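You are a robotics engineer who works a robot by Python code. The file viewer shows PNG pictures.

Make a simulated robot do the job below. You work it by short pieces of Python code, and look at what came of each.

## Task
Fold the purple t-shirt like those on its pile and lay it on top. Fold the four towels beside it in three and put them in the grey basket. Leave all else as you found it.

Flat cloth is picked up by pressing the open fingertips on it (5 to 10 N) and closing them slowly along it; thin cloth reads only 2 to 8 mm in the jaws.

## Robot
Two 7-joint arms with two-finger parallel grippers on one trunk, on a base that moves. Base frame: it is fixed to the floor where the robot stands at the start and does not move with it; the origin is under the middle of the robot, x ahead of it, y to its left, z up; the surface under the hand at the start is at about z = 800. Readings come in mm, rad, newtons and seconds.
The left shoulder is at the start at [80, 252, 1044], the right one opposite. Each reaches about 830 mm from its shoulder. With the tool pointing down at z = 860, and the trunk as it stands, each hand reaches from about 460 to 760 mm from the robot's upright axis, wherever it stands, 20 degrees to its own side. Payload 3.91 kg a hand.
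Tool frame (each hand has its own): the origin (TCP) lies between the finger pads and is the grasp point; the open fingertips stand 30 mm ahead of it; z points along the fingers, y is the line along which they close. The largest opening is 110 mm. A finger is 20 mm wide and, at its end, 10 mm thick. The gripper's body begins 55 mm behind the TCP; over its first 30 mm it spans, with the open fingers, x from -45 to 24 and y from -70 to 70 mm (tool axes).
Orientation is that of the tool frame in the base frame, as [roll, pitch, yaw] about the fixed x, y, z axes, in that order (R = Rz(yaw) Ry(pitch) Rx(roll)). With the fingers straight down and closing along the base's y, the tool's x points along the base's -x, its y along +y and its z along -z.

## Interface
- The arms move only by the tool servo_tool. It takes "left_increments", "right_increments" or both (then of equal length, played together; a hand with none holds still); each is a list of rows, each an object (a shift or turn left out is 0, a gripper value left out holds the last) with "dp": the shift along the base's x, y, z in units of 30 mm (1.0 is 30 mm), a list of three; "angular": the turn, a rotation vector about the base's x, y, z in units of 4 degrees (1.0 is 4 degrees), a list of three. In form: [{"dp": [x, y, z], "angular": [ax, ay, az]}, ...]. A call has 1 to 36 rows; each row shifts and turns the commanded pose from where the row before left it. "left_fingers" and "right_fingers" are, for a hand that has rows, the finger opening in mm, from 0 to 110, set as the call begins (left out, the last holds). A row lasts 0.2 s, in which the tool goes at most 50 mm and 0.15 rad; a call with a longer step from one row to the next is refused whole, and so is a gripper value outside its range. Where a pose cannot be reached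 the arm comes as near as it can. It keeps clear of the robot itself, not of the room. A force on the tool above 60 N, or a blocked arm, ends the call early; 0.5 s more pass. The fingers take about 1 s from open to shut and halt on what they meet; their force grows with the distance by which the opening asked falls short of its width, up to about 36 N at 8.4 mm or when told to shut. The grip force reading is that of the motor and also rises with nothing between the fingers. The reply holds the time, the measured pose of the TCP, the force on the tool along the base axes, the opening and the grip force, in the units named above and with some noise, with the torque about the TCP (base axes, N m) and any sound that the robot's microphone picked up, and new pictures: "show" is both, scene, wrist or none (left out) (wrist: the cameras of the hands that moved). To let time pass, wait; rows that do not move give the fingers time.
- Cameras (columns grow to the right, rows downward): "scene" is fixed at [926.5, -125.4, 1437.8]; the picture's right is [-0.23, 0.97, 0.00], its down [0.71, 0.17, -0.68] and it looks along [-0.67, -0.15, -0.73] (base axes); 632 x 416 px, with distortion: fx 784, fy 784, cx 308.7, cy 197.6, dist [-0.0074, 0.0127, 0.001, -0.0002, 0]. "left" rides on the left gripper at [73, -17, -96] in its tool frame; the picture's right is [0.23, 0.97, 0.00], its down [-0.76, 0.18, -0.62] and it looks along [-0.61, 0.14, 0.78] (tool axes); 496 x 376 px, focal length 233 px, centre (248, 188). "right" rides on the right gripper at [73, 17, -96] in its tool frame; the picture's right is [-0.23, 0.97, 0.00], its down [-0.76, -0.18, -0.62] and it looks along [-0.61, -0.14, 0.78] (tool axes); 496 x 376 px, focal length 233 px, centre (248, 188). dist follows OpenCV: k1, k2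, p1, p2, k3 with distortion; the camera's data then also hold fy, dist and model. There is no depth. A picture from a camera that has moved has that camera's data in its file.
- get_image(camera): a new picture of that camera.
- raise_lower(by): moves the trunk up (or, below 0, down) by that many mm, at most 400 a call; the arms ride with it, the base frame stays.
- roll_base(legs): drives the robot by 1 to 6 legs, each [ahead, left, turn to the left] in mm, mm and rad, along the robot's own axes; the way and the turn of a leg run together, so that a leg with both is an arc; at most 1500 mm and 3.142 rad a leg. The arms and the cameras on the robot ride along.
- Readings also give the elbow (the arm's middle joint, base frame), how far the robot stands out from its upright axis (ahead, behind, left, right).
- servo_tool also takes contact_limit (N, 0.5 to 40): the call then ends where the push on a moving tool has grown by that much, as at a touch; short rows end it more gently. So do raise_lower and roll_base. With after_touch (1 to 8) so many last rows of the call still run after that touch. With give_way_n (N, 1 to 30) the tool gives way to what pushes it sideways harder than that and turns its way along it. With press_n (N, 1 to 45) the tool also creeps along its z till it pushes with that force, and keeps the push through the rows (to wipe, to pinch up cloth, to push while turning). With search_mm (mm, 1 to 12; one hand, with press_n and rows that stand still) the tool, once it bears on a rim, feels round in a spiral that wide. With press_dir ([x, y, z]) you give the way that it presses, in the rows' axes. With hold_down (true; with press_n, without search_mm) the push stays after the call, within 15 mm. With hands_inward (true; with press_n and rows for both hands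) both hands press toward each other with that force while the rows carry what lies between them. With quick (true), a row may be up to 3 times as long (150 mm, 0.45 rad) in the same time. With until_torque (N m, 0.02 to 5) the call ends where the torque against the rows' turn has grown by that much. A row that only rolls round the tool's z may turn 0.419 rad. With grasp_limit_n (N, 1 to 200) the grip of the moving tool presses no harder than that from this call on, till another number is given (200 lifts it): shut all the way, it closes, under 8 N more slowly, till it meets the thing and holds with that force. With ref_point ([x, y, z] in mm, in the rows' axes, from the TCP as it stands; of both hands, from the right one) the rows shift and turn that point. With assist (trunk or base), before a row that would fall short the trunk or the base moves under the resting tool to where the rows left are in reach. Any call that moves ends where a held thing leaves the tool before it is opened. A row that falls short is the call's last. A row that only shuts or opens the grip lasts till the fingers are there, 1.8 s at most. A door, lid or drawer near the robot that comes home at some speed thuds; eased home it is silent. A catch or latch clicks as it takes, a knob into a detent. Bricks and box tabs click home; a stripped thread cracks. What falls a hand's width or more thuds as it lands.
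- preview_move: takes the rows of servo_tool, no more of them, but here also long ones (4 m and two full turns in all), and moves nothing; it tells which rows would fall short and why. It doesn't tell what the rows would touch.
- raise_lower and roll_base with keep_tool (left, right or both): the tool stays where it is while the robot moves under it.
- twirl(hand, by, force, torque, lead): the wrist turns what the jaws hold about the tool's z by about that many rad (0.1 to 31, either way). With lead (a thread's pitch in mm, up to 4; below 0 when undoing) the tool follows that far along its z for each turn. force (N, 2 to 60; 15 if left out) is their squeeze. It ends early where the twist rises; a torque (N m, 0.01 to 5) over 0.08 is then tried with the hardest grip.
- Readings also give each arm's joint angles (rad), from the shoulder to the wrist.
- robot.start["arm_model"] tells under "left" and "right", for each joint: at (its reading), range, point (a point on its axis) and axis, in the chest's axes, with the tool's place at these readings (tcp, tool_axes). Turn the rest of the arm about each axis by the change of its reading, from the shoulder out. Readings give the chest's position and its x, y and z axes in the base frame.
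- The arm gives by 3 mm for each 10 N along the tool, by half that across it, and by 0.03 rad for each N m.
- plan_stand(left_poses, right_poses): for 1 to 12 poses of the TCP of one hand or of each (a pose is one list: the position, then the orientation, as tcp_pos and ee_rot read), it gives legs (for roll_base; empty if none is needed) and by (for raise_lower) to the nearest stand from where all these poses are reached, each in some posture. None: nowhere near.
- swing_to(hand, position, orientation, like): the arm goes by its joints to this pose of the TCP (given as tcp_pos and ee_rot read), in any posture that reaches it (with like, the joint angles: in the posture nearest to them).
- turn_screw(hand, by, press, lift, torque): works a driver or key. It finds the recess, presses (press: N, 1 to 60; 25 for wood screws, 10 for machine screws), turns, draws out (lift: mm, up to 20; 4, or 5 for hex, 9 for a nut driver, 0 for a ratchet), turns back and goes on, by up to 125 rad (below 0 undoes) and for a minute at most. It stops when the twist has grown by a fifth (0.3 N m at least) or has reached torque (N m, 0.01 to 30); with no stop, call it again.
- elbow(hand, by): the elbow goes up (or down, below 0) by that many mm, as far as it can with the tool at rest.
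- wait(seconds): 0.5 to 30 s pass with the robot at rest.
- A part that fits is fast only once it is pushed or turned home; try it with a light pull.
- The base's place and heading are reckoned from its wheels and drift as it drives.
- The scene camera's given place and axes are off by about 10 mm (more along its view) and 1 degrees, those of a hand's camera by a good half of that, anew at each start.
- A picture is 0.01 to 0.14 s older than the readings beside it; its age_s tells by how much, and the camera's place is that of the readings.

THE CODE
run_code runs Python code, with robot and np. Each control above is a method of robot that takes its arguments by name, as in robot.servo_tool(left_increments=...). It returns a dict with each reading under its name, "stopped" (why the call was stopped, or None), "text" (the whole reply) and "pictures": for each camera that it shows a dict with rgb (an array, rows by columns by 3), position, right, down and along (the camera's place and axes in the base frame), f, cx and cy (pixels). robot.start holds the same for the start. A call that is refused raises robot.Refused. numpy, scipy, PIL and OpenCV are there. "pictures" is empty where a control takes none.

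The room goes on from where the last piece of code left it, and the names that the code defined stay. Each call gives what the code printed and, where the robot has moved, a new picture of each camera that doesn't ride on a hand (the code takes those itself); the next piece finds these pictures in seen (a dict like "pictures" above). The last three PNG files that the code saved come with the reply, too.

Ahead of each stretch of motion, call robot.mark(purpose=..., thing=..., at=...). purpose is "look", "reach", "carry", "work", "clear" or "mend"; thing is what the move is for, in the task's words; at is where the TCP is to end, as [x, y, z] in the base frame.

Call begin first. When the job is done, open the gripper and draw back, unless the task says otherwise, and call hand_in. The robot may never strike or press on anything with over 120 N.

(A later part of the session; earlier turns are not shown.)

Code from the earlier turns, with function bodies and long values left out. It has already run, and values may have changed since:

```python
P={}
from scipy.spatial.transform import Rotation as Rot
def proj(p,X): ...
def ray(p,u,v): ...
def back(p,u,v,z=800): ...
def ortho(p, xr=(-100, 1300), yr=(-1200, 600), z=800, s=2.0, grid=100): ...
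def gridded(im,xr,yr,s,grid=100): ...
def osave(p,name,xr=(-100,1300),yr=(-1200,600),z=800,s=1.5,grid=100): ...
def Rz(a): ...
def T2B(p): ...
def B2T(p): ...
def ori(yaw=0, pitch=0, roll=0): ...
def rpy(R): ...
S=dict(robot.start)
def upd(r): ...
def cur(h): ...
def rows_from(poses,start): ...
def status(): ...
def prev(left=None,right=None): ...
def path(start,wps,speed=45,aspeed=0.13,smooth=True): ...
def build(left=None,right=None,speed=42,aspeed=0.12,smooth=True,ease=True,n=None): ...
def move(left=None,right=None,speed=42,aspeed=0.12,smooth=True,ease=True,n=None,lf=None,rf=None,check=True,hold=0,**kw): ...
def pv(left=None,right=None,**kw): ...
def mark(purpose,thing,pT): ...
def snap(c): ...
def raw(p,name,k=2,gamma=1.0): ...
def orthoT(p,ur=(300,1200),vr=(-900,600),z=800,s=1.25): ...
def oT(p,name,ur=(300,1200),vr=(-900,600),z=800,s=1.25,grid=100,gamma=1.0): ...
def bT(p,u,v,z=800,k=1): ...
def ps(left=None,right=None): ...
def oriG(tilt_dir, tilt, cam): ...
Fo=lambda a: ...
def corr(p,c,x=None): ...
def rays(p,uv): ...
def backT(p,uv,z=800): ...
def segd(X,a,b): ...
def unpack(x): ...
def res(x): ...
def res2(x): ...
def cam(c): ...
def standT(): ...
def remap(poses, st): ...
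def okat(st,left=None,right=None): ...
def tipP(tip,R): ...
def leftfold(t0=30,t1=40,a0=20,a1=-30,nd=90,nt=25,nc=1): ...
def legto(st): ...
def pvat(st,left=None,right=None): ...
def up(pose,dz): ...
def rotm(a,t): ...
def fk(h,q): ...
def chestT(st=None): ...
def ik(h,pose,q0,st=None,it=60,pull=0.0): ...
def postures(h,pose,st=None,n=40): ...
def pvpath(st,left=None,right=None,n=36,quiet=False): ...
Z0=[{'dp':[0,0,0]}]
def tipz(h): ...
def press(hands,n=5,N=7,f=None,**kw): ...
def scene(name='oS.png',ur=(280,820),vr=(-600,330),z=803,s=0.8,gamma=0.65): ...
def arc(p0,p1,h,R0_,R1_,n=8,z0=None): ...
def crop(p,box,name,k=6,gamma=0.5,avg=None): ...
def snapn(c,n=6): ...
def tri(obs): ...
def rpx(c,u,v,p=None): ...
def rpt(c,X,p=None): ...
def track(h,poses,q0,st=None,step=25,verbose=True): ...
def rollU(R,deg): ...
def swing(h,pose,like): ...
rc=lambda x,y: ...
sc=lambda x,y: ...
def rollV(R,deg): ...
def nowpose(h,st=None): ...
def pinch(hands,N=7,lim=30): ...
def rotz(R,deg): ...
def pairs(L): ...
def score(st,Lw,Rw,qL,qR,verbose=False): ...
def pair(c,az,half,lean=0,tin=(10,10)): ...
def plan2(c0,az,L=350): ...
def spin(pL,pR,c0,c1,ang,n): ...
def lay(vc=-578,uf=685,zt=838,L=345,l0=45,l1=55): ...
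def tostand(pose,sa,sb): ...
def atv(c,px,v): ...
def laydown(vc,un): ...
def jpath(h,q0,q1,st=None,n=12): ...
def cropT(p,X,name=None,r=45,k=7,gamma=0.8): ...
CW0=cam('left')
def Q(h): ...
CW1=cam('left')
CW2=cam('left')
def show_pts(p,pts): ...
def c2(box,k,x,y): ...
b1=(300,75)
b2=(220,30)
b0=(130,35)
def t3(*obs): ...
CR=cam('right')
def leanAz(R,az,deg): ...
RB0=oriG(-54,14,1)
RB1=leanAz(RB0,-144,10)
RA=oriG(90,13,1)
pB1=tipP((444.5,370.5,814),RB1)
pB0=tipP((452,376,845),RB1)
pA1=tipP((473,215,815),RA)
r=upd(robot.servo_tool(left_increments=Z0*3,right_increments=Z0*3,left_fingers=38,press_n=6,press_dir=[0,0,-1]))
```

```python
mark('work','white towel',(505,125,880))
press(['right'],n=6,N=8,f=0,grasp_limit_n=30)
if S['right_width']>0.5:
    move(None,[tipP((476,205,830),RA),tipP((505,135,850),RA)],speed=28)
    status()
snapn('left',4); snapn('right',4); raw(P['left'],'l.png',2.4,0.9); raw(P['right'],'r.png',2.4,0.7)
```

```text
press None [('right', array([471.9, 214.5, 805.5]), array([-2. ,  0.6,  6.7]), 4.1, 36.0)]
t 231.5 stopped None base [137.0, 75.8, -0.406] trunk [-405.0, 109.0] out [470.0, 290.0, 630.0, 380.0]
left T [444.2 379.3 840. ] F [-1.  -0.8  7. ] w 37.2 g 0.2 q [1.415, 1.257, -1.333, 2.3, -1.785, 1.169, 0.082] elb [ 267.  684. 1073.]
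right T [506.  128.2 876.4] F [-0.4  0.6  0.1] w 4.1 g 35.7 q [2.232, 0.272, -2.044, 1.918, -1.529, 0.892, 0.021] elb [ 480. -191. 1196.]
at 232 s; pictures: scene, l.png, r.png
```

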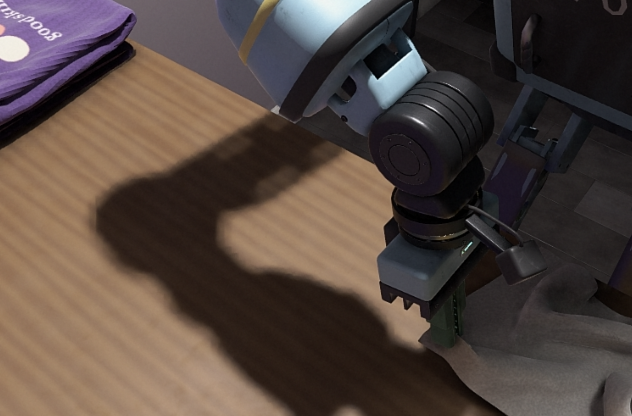

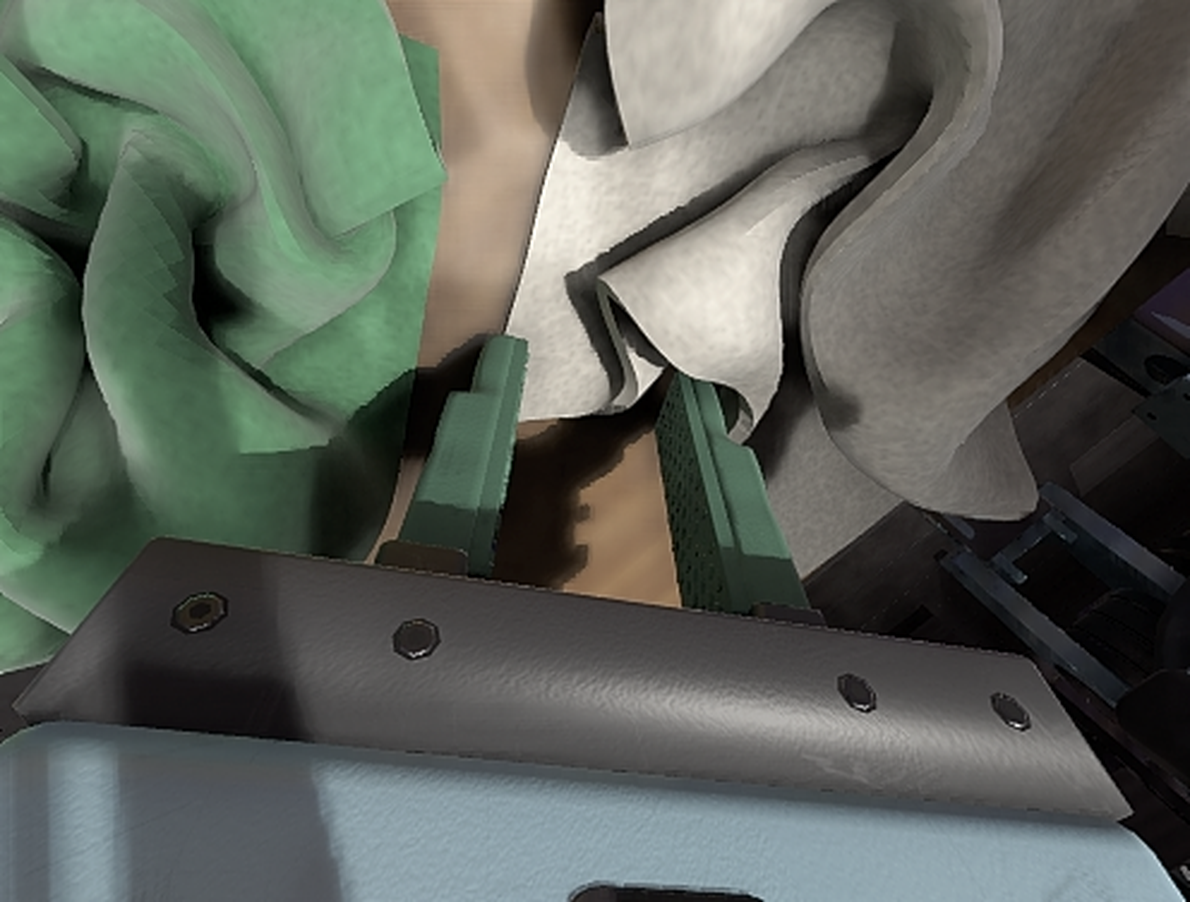

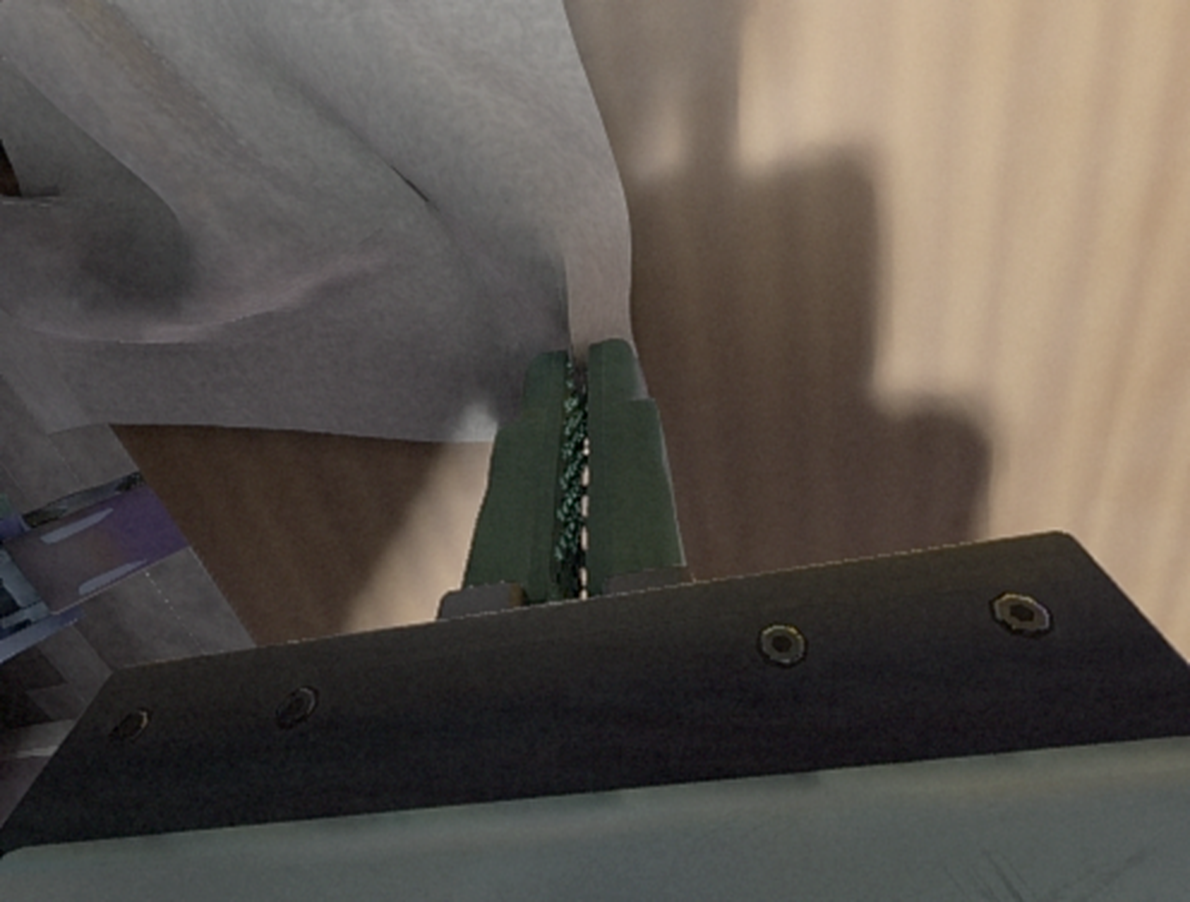

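```python
mark('work','white towel',(535,115,990))
move(None,[tipP((535,122,960),RA)],speed=28)
status()
snapn('left',4); snapn('right',4); raw(P['left'],'l.png',2.4,0.9); raw(P['right'],'r.png',2.4,0.7)
```

```text
t 233.4 stopped None base [136.9, 75.8, -0.406] trunk [-405.0, 109.0] out [500.0, 290.0, 630.0, 410.0]
left T [444.1 379.3 840.1] F [-0.5  0.1  6.2] w 37.4 g 0.1 q [1.415, 1.257, -1.333, 2.3, -1.785, 1.169, 0.082] elb [ 267.  684. 1073.]
right T [534.3 114.6 989.2] F [-0.5  0.3 -0.3] w 4.1 g 36.2 q [2.388, 0.363, -1.888, 1.873, -1.26, 1.079, -0.157] elb [ 460. -219. 1247.]
at 234 s; pictures: scene, l.png, r.png
```

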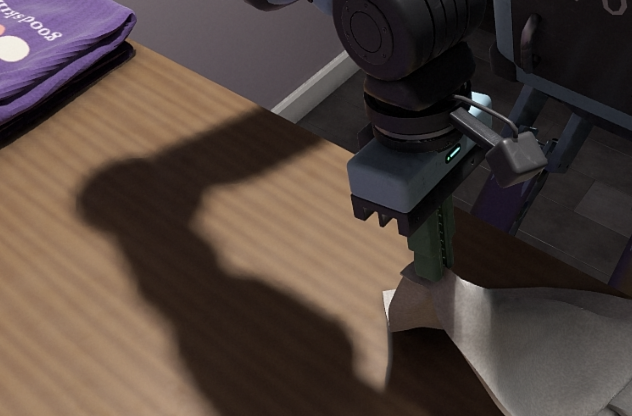

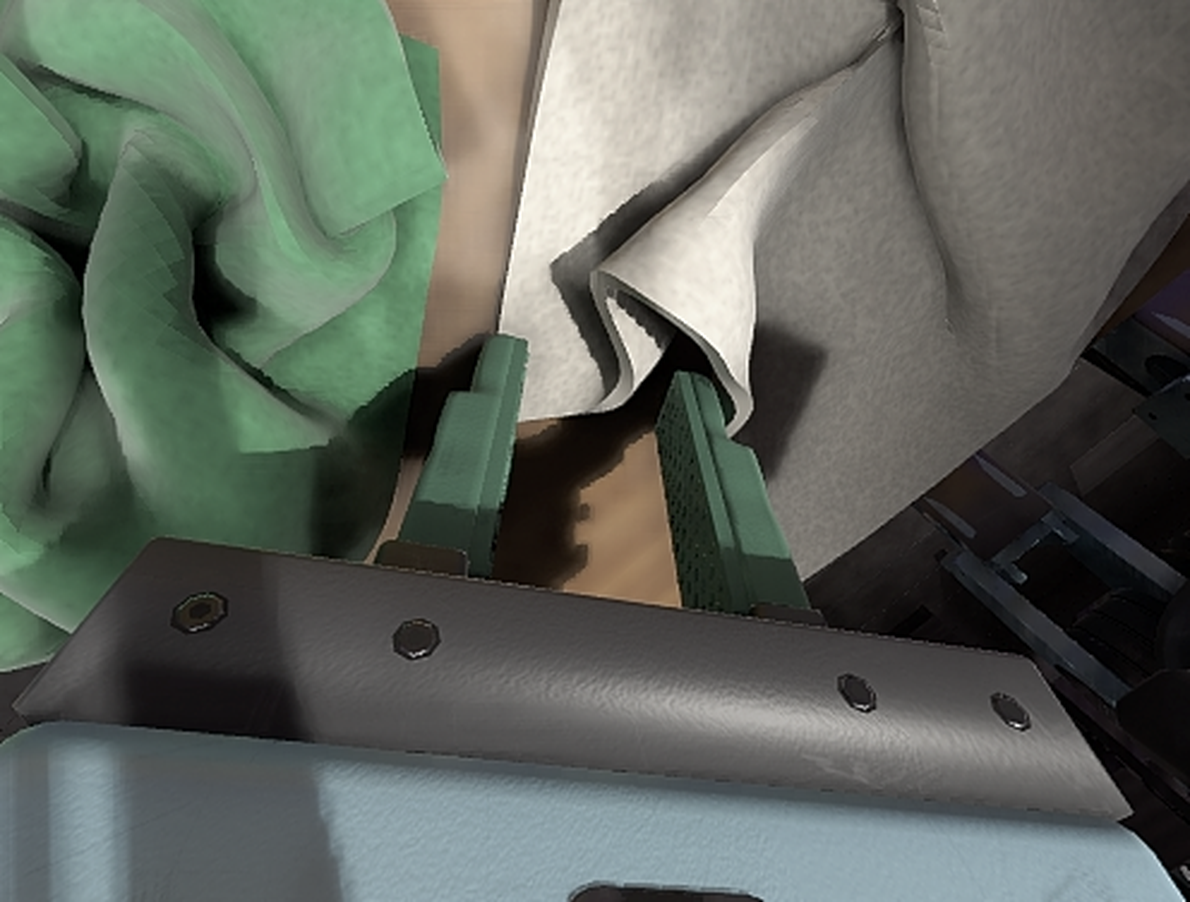

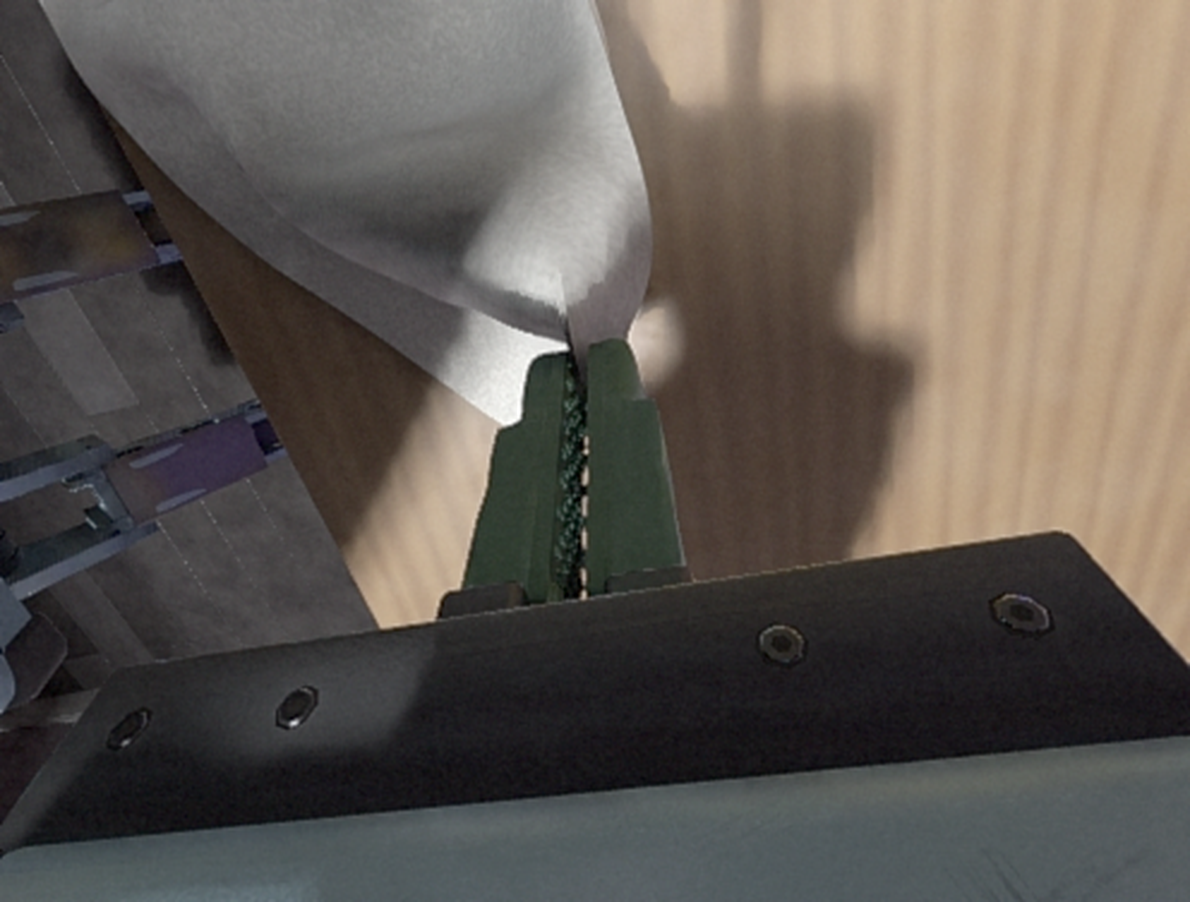

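```python
t0=tipz('left'); nvec=np.array([np.cos(np.radians(-144)),np.sin(np.radians(-144)),0])
RB2=leanAz(RB0,-144,5)
tgt=tipP(t0+nvec*34+[0,0,1.0],RB2)
mark('work','white towel',tgt[0])
move([tgt],None,n=3,ease=False,lf=110,press_n=5,press_dir=[0,0,-1])
print(tipz('left').round(1),B2T(S['left_contact_force']).round(1),S['left_width'])
snapn('left',4); raw(P['left'],'l.png',2.4,0.9)
```

```text
[417.1 350.6 812. ] [1.3 0.6 2.5] 110.0
at 235 s; pictures: scene, l.png
```

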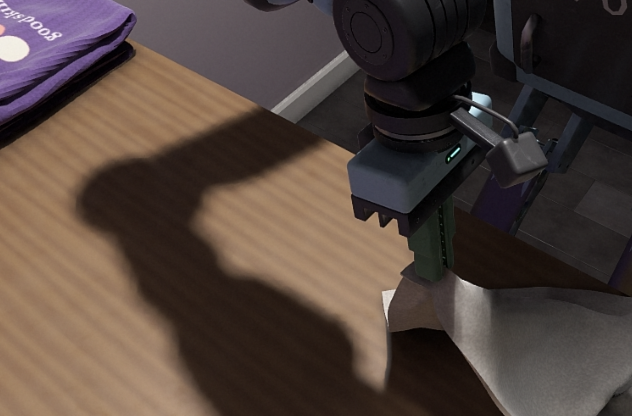

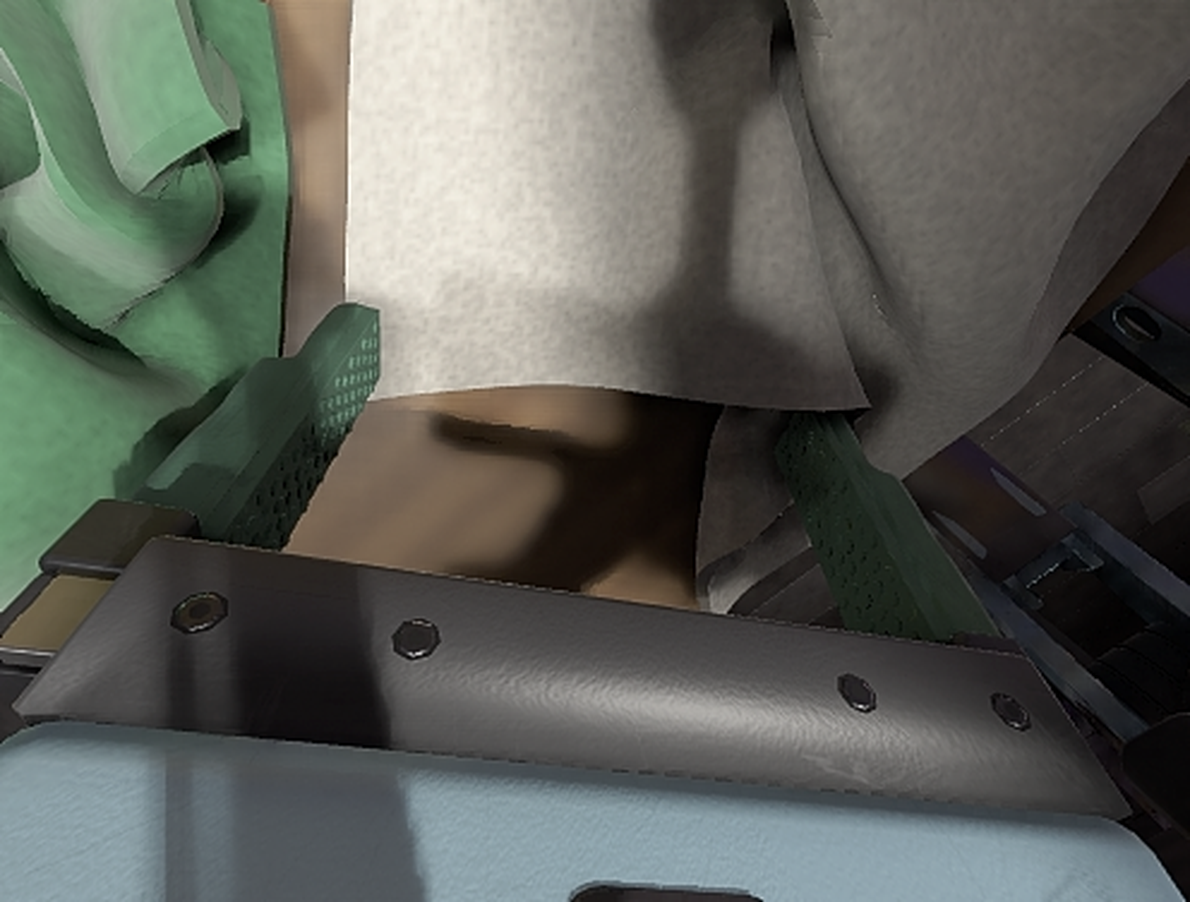

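```python
CL=cam('left')
for xy in [(372,400),(346,290),(350,100),(560,387)]: print(bT(CL,*xy,z=807,k=2.4).round(1))
t0=tipz('left'); evec=np.array([np.cos(np.radians(-54)),np.sin(np.radians(-54)),0])
RB3=oriG(-58,10,1)
w=[tipP(t0-evec*16+[0,0,8],RB2),tipP(t0-evec*16-nvec*12+[0,0,38],RB0),tipP((447,358,850),RB3)]
mark('reach','white towel',w[-1][0])
move(w,[tipP((528,130,915),RA),tipP((524,134,890),RA),tipP((522,135,880),RA)],lf=40,speed=25)
snapn('left',4); raw(P['left'],'l.png',2.4,0.9)
oT(cam('left'),'o2.png',ur=(360,540),vr=(260,440),z=807,s=0.22,grid=20,gamma=0.8)
```

```text
[454.5 397.2 807. ]
[476.6 379.6 807. ]
[500.7 347.7 807. ]
[422.4 359.2 807. ]
left hand would fall short: row 4 (row 4: joint 4 at its end (1 is at the shoulder); short by 21.0 mm and 0.052 rad; another posture of the arm reaches the last pose; with assist the robot looks for a place from which the rows are in reach)
Traceback (most recent call last):
  File "code103", line 8, in <module>
    move(w,[tipP((528,130,915),RA),tipP((524,134,890),RA),tipP((522,135,880),RA)],lf=40,speed=25)
    ~~~~^^^^^^^^^^^^^^^^^^^^^^^^^^^^^^^^^^^^^^^^^^^^^^^^^^^^^^^^^^^^^^^^^^^^^^^^^^^^^^^^^^^^^^^^^
  File "code5", line 42, in move
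    if check!='warn': raise RuntimeError('not in reach')
                      ^^^^^^^^^^^^^^^^^^^^^^^^^^^^^^^^^^
RuntimeError: not in reach
at 235 s; pictures: scene
```

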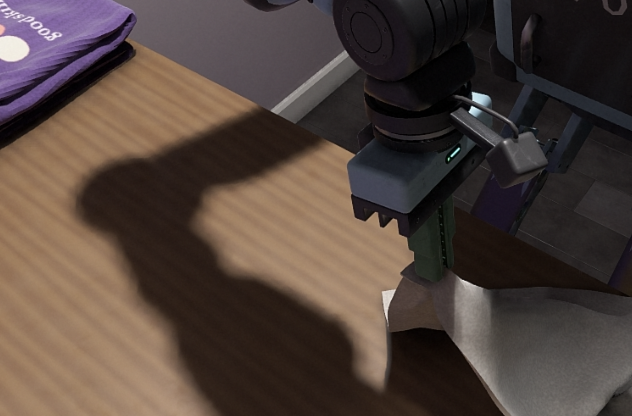

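```python
RB3=oriG(-55,10,1)
w=[tipP(t0-evec*15+[0,0,8],leanAz(RB0,-144,7)),tipP(t0-evec*15-nvec*18+[0,0,34],leanAz(RB0,-144,7)),tipP((449,364,846),RB3)]
mark('reach','white towel',w[-1][0])
move(w,[tipP((528,130,915),RA),tipP((524,134,890),RA),tipP((522,135,880),RA)],lf=40,speed=25)
snapn('left',4); raw(P['left'],'l.png',2.4,0.9)
oT(cam('left'),'o2.png',ur=(360,540),vr=(260,440),z=807,s=0.22,grid=20,gamma=0.8)
```

```text
at 236 s; pictures: scene, l.png, o2.png
```

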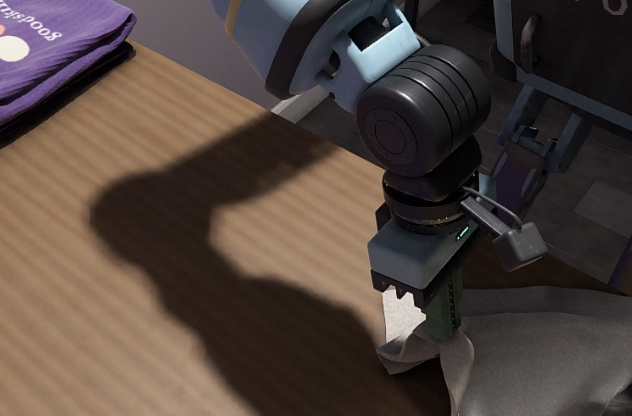

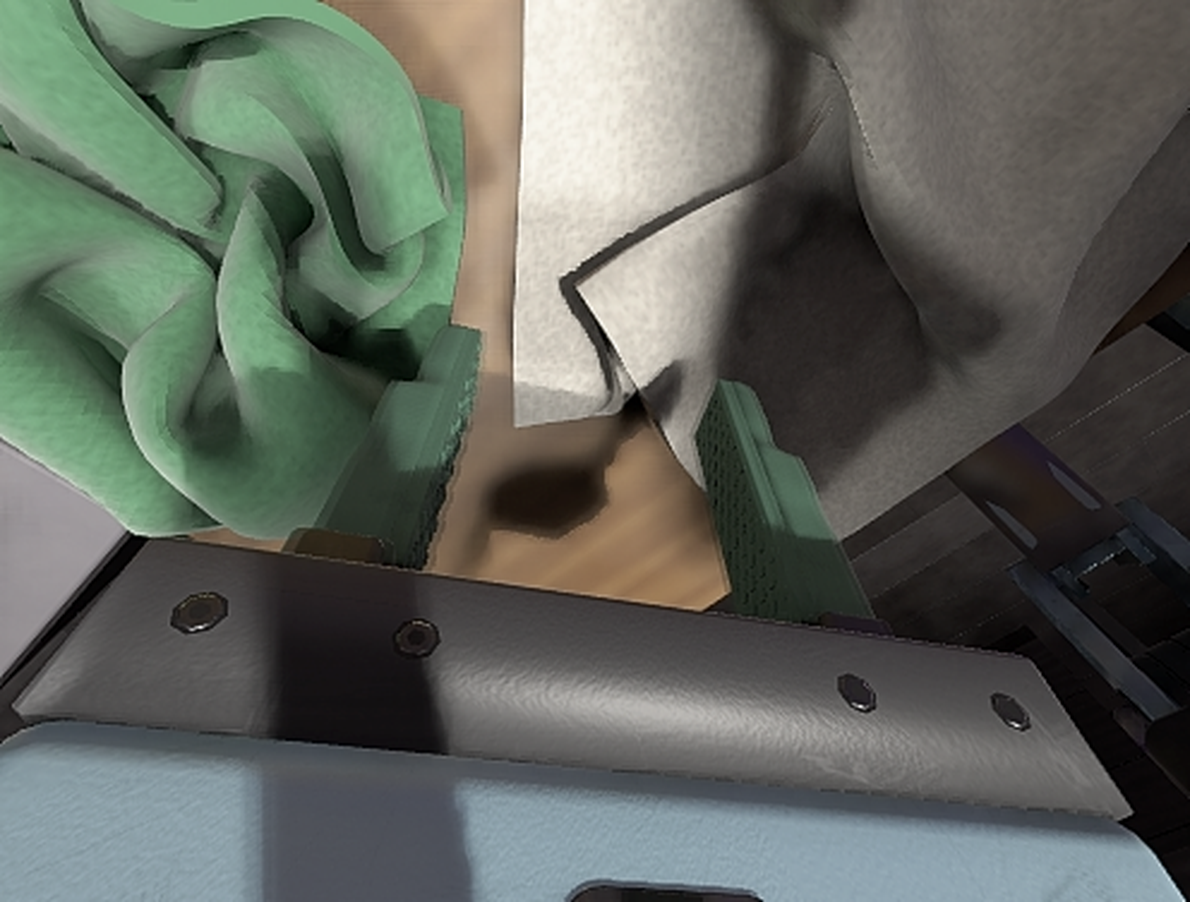

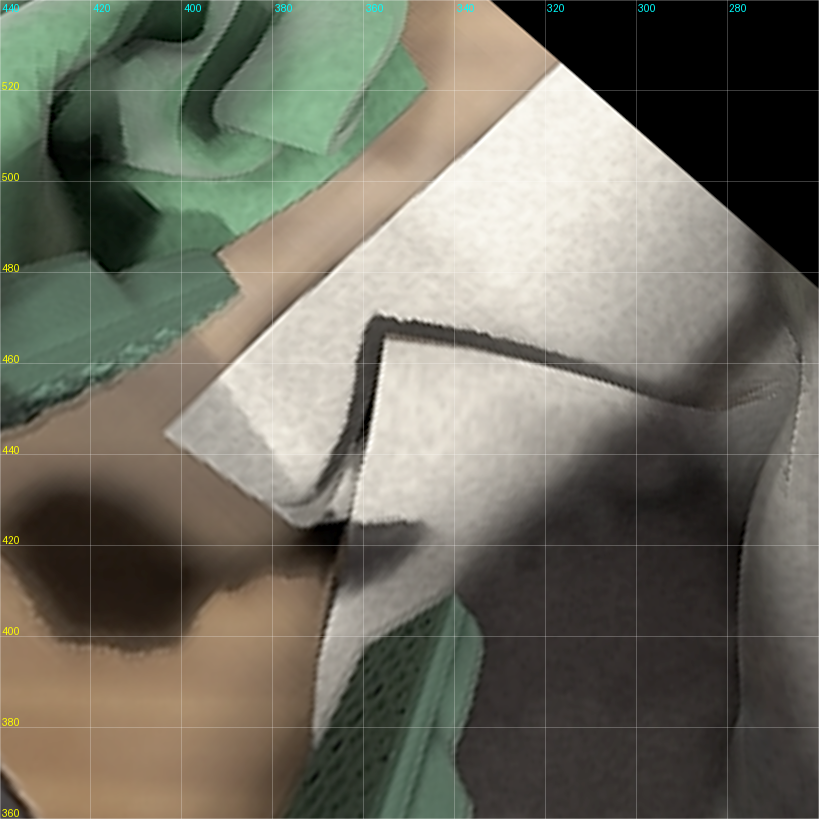

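```python
print([(j['range']) for j in robot.start['arm_model']['left']['joints']] if 'joints' in robot.start['arm_model']['left'] else robot.start['arm_model']['left'])
print(S['left_width'])
for yaw,y2 in((43,0),(223,180)):
    print(yaw)
    track('left',[nowpose('left'),tipP((461,376,835),ori(yaw)),tipP((461,376,806),ori(yaw)),tipP((500,350,1000),ori((yaw+y2)/2)),tipP((560,250,1150),ori(y2)),tipP((700,250,1130),ori(y2)),tipP((450,250,820),ori(y2))],Q('left'))
```

```text
{'at': [2.46842, 0.08186, -1.39993, 1.58633, -1.24477, 1.7483, -1.58441], 'range': [[-1.15192, 2.96706], [-0.40143, 2.56563], [-2.56563, 2.56563], [0.03491, 2.51327], [-2.86234, 2.86234], [-2.00713, 2.00713], [-3.00197, 3.00197]], 'point': [[20.0, 182.0, 0.0], [20.0, 252.0, 0.0], [82.0, 260.2, 77.8], [224.3, 249.8, 264.4], [233.8, 155.1, 303.3], [214.5, -50.3, 336.1], [244.6, -50.6, 290.0]], 'axis': [[0.0, -1.0, 0.0], [-0.7818, 0.0, 0.6235], [-0.6214, -0.0818, -0.7792], [0.7791, -0.1695, -0.6035], [0.0924, 0.9833, -0.1569], [0.8369, 0.0087, 0.5473], [-0.5473, 0.0054, 0.8369]], 'slides': [False, False, False, False, False, False, False], 'tcp': [318.5, -51.3, 177.0], 'tool_axes': [[-0.8369, 0.0049, -0.5473], [0.0071, 1.0, -0.0019], [0.5473, -0.0054, -0.8369]]}
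61.0
43
  [ 1.49  1.17 -1.29  2.42 -1.92  1.41  0.26] err 0 elb [ 293.  673. 1070.] wr [ 427.  395. 1063.]
  [ 1.61  1.07 -1.41  2.3  -1.86  1.55 -1.17] err 0 elb [ 328.  654. 1071.] wr [ 461.  376. 1055.]
  [ 1.56  1.05 -1.45  2.27 -1.93  1.5  -1.18] err 0 elb [ 327.  652. 1060.] wr [ 461.  376. 1026.]
  [ 1.95  0.91 -1.22  2.17 -1.44  1.84 -1.5 ] err 0 elb [ 382.  623. 1136.] wr [ 500.  350. 1220.]
  [ 2.29  0.47 -1.22  1.64 -1.28  2.01 -1.87] err 0 elb [ 452.  504. 1232.] wr [ 560.  250. 1370.]
  [ 2.29  0.23 -1.33  0.96 -1.53  1.95 -2.38] err 0 elb [ 474.  425. 1234.] wr [ 700.  250. 1350.]
  [ 1.7   0.66 -1.58  2.23 -1.9   1.56 -1.57] err 0 elb [ 423.  557. 1052.] wr [ 450.  250. 1040.]
223
  [ 1.49  1.17 -1.29  2.42 -1.92  1.41  0.26] err 0 elb [ 293.  673. 1070.] wr [ 427.  395. 1063.]
  [ 1.42  1.04 -1.19  2.3  -1.9   1.65  1.94] err 0 elb [ 320.  650. 1042.] wr [ 461.  376. 1055.]
  [ 1.37  1.03 -1.23  2.27 -1.97  1.59  1.92] err 0 elb [ 316.  648. 1031.] wr [ 461.  376. 1026.]
  [ 1.79  0.86 -1.03  2.17 -1.5   1.96  1.65] err 0 elb [ 389.  613. 1102.] wr [ 500.  350. 1220.]
  [ 2.29  0.47 -1.22  1.64 -1.28  2.01  1.27] err 0 elb [ 452.  504. 1232.] wr [ 560.  250. 1370.]
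  [ 2.29  0.23 -1.33  0.96 -1.53  1.95  0.76] err 0 elb [ 474.  425. 1234.] wr [ 700.  250. 1350.]
  [ 1.7   0.66 -1.58  2.23 -1.9   1.56  1.57] err 0 elb [ 422.  557. 1052.] wr [ 450.  250. 1040.]
at 236 s; pictures: none, as the robot has not moved
```

```python
RB4=ori(44)
mark('reach','white towel',(461.5,376.5,836))
move([tipP((459,374,836),ori(62)),tipP((461.5,376.5,824),RB4),tipP((461.5,376.5,811),RB4)],None,lf=38,speed=25,aspeed=0.14)
snapn('left',4); raw(P['left'],'l.png',2.4,0.9)
print(tipz('left'),S['left_width'],B2T(S['left_contact_force']))
```

```text
[461.38013556 376.44027522 810.60089194] 37.1 [0.1036622  0.26316183 0.2       ]
at 239 s; pictures: scene, l.png
```

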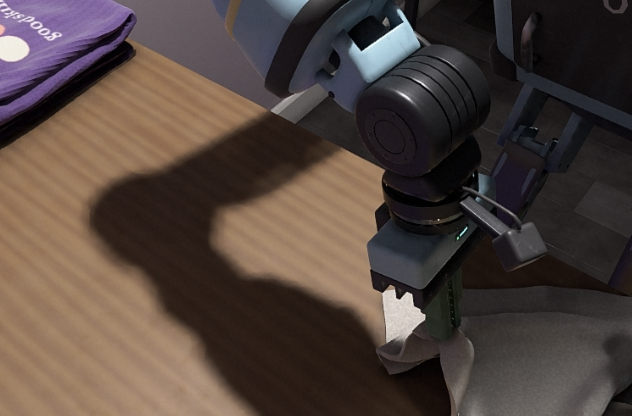

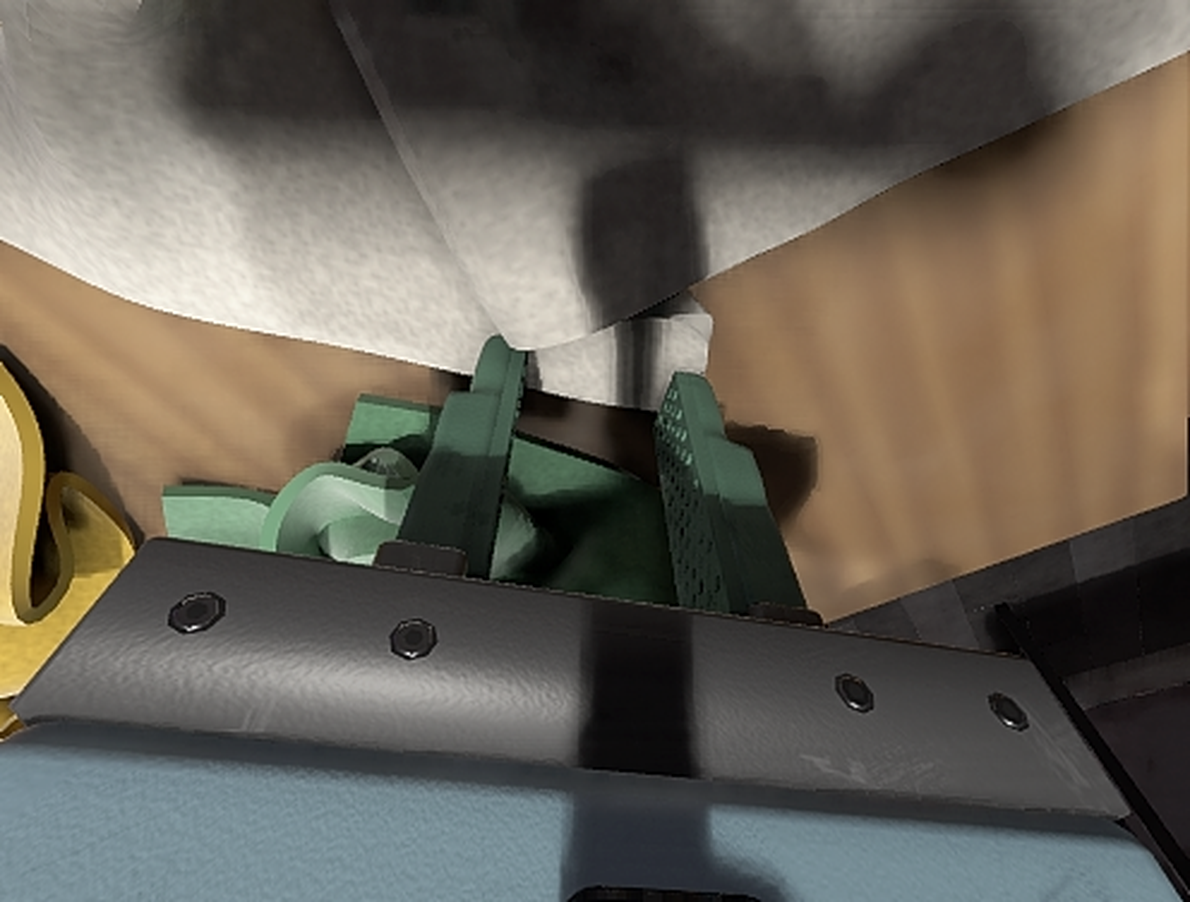

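```python
pinch(['left'],N=8,lim=30)
mark('carry','white towel',(490,360,930))
if S['left_width']>0.5:
    move([tipP((464,374,830),RB4),tipP((480,365,900),ori(38,12))],[tipP((522,120,900),RA),tipP((525,90,930),RA)],speed=30)
status()
snapn('left',4); raw(P['left'],'l.png',2.4,0.9)
```

```text
press None [('left', array([461.5, 376.1, 805.5]), array([ 0.3, -0.3,  8.1]), 37.0, 0.0)]
press None [('left', array([462.3, 376. , 806. ]), array([ 1.5, -1.6,  7.6]), 3.9, 36.0)]
t 244.1 stopped None base [137.0, 75.8, -0.406] trunk [-405.0, 109.0] out [490.0, 290.0, 580.0, 440.0]
left T [474.1 360.9 926.6] F [ 0.3  0.3 -0.3] w 3.8 g 36.0 q [1.721, 0.955, -1.356, 2.384, -1.899, 1.778, -1.096] elb [ 364.  632. 1086.]
right T [525.3  83.6 959.1] F [-0.6  0.5  0. ] w 4.1 g 35.6 q [2.347, 0.447, -1.939, 1.96, -1.335, 1.038, -0.162] elb [ 455. -246. 1233.]
at 244 s; pictures: scene, l.png
```

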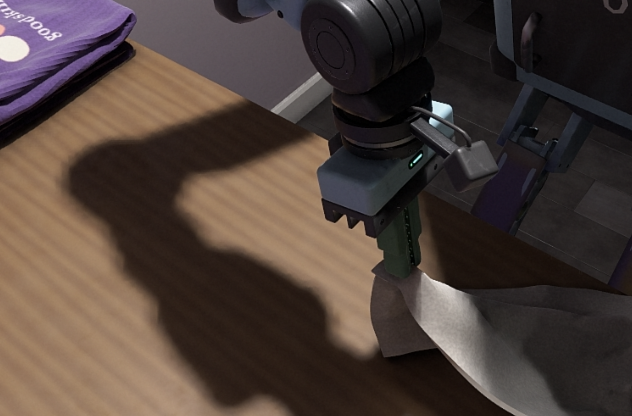

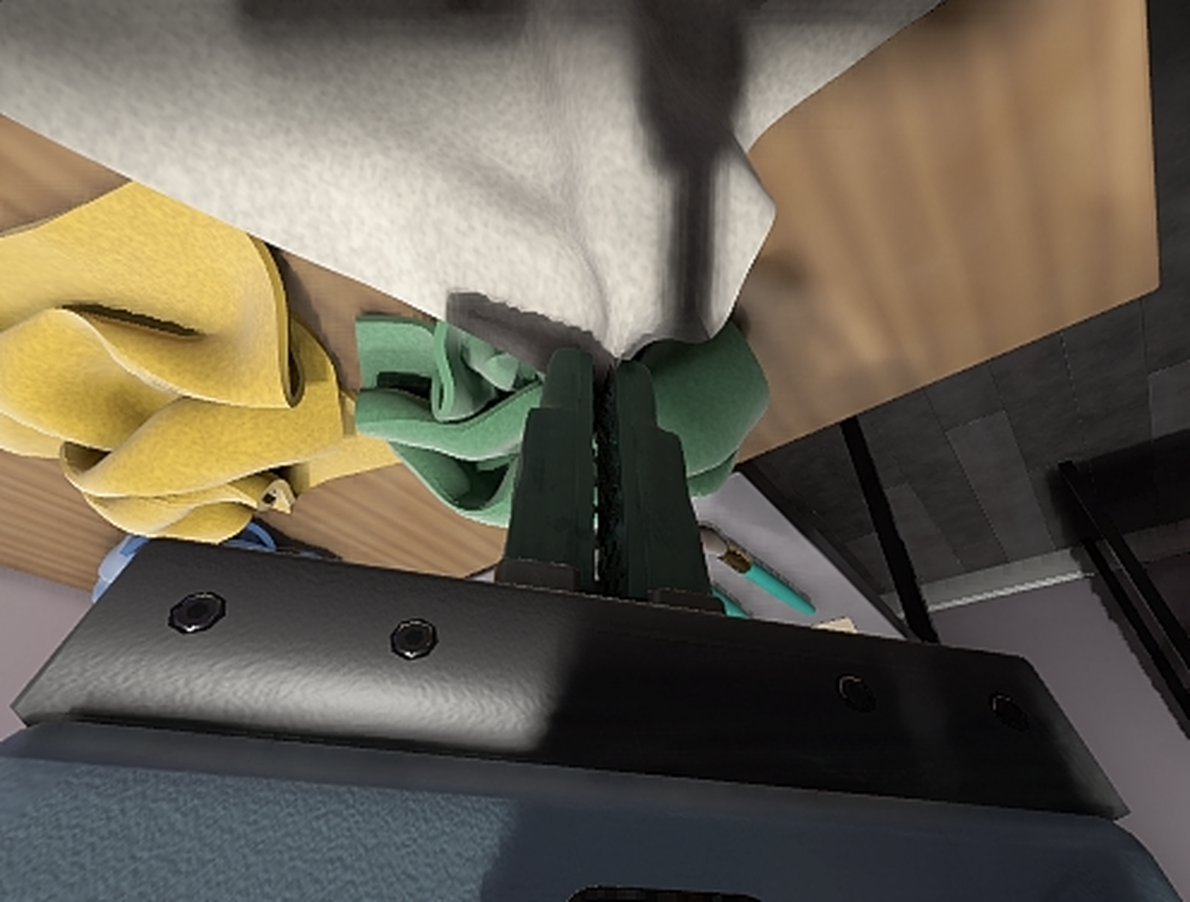

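```python
def hp(cu,cv,z,half,lean,tl=0,tr=13):
    return tipP((cu,cv+half,z),rollV(ori(0),lean)), tipP((cu-5,cv-half,z),rollV(oriG(90,tr,1),lean))
a=hp(515,200,1030,142,20); a=(tipP((505,340,1020),ori(20,22)),a[1]); b=hp(560,125,1160,143,30)
track('left',[nowpose('left'),a[0],b[0]],Q('left')); track('right',[nowpose('right'),a[1],b[1]],Q('right'))
mark('carry','white towel',(550,-100,1190))
move([a[0],b[0]],[a[1],b[1]],speed=36)
status()
upd(robot.roll_base(legs=[legto((115,-150,0))])); print(S['stopped'],standT())
status()
snap('scene'); raw(P['scene'],'s.png',2,0.8)
snapn('left',2); snapn('right',2); raw(P['left'],'l.png',2,0.9); raw(P['right'],'r.png',2,0.8)
```

```text
[ 1.72  0.95 -1.36  2.38 -1.9   1.78 -1.09] err 0 elb [ 364.  632. 1086.] wr [ 444.  335. 1113.]
  [ 1.98  0.85 -1.22  2.39 -1.73  1.92 -1.34] err 0 elb [ 397.  609. 1145.] wr [ 428.  312. 1224.]
  [ 2.23  0.61 -1.1   2.08 -1.67  1.94 -1.75] err 0 elb [ 435.  546. 1217.] wr [ 450.  268. 1351.]
  [ 2.35  0.45 -1.94  1.96 -1.34  1.04 -0.16] err 0 elb [ 455. -245. 1233.] wr [ 526.   42. 1144.]
  [ 2.64  0.59 -1.9   2.28 -1.53  1.07  0.08] err 0 elb [ 400. -289. 1305.] wr [ 437.    8. 1231.]
  [ 2.83  0.83 -1.8   2.14 -1.36  1.23 -0.3 ] err 0 elb [ 332. -352. 1317.] wr [ 448.  -68. 1346.]
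t 246.7 stopped None base [137.0, 75.8, -0.406] trunk [-405.0, 109.0] out [480.0, 290.0, 500.0, 550.0]
left T [ 544.9  268.4 1186.3] F [ 0.2  0.2 -0.1] w 3.8 g 35.8 q [2.426, 0.665, -1.314, 2.079, -1.573, 1.775, -1.742] elb [ 411.  559. 1257.]
right T [ 540.3  -24.8 1185.6] F [-0.4  0.1 -0.2] w 3.9 g 36.1 q [2.662, 0.841, -1.597, 2.136, -1.412, 1.36, -0.283] elb [ 354. -355. 1286.]
None (np.float64(111.55132724755178), np.float64(-148.21167764150576), np.float64(0.06602617914933272))
t 250.0 stopped None base [43.2, -180.4, -0.409] trunk [-405.0, 109.0] out [480.0, 290.0, 510.0, 550.0]
left T [ 561.7   -5.5 1185.6] F [ 0.2 -0.1 -0.1] w 3.8 g 36.4 q [2.424, 0.667, -1.316, 2.08, -1.574, 1.775, -1.742] elb [ 428.  286. 1257.]
right T [ 556.3 -299.  1184.9] F [-0.4 -0.1 -0.2] w 3.9 g 35.5 q [2.662, 0.843, -1.599, 2.138, -1.414, 1.358, -0.281] elb [ 370. -629. 1285.]
at 251 s; pictures: scene, s.png, l.png, r.png
```

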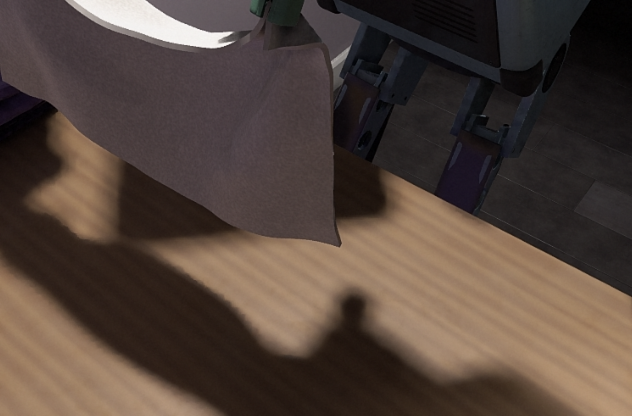

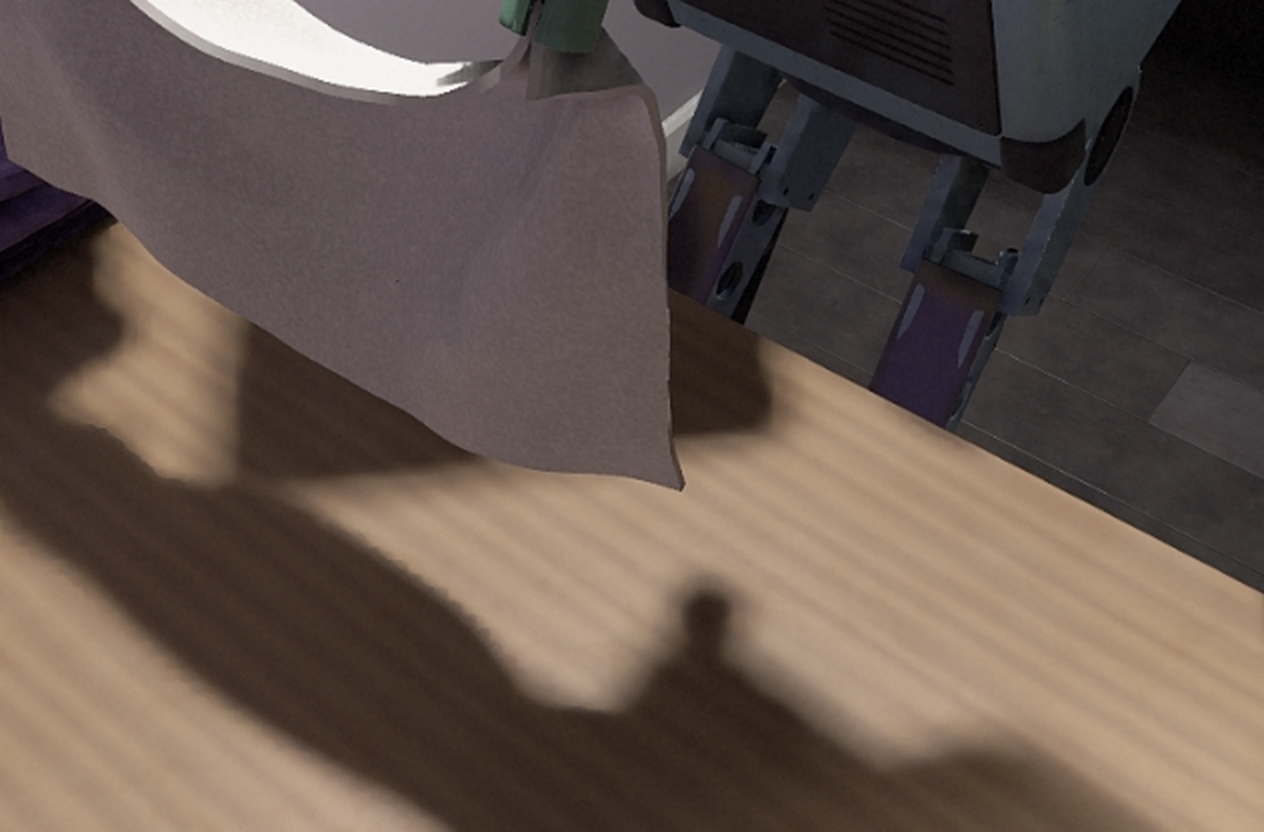

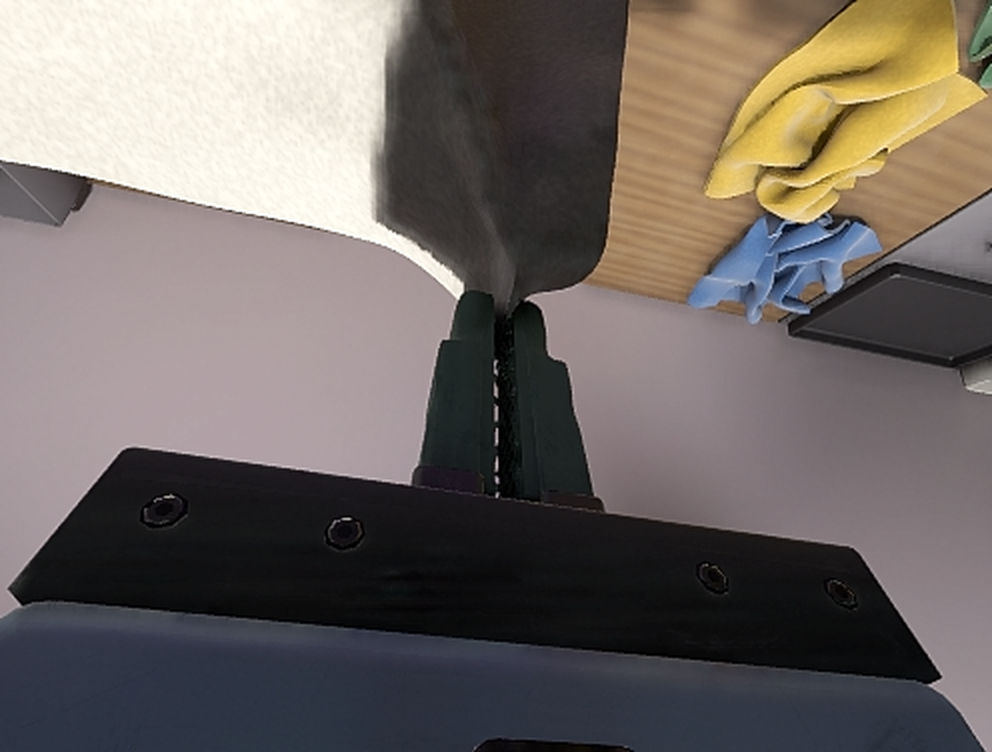

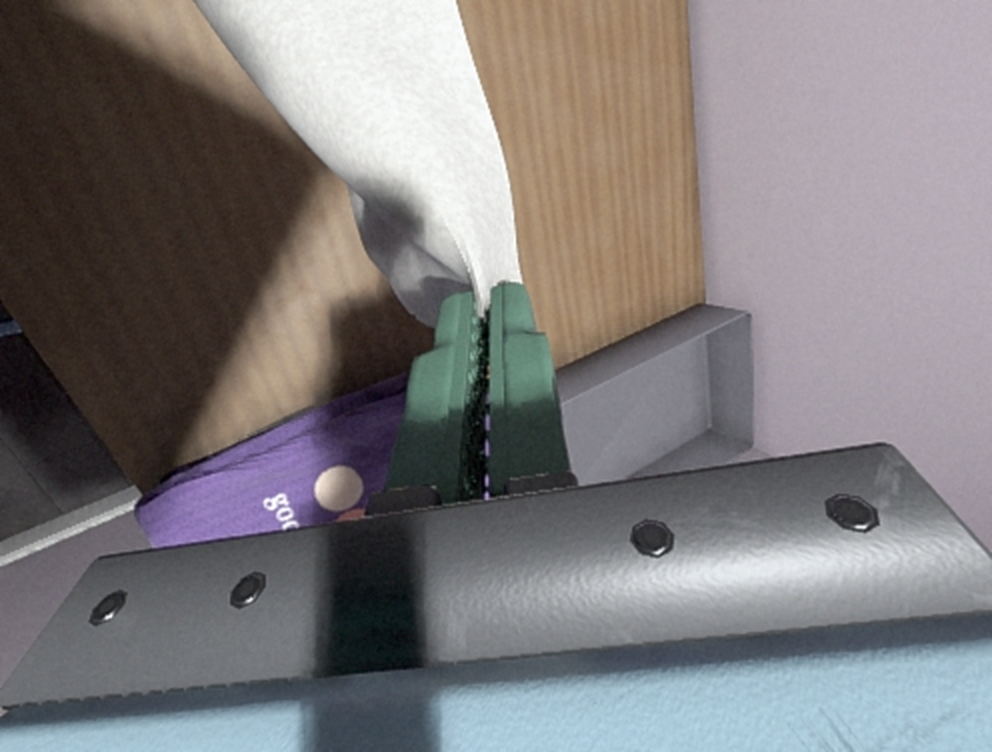

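```python
def atU(c,x,y,u,p=None):
    o_,d=rpx(c,x,y,p); return (o_+d*(u-o_[0])/d[0]).round(0)
snap('scene'); raw(P['scene'],'s.png',2,0.8)
for u in (540,560,580):
    print(u,'BL',atU('scene',341,245,u),'TL',atU('scene',325,45,u),'bottom mid',atU('scene',130,160,u),atU('scene',3,80,u),'sag',atU('scene',200,48,u),atU('scene',70,0,u))
print(tipz('left'),tipz('right'))
```

```text
540 BL [540.  32. 933.] TL [ 540.    9. 1124.] bottom mid [ 540. -230.  876.] [ 540. -430.  882.] sag [ 540. -109. 1069.] [ 540. -266. 1050.]
560 BL [560.  45. 961.] TL [ 560.   24. 1142.] bottom mid [ 560. -202.  908.] [ 560. -391.  914.] sag [ 560.  -89. 1090.] [ 560. -236. 1072.]
580 BL [580.  57. 990.] TL [ 580.   38. 1160.] bottom mid [ 580. -174.  940.] [ 580. -351.  945.] sag [ 580.  -68. 1111.] [ 580. -206. 1094.]
[ 576.63214546   -5.47708284 1159.59532245] [ 570.76362301 -292.19115124 1159.53543435]
at 251 s; pictures: s.png
```

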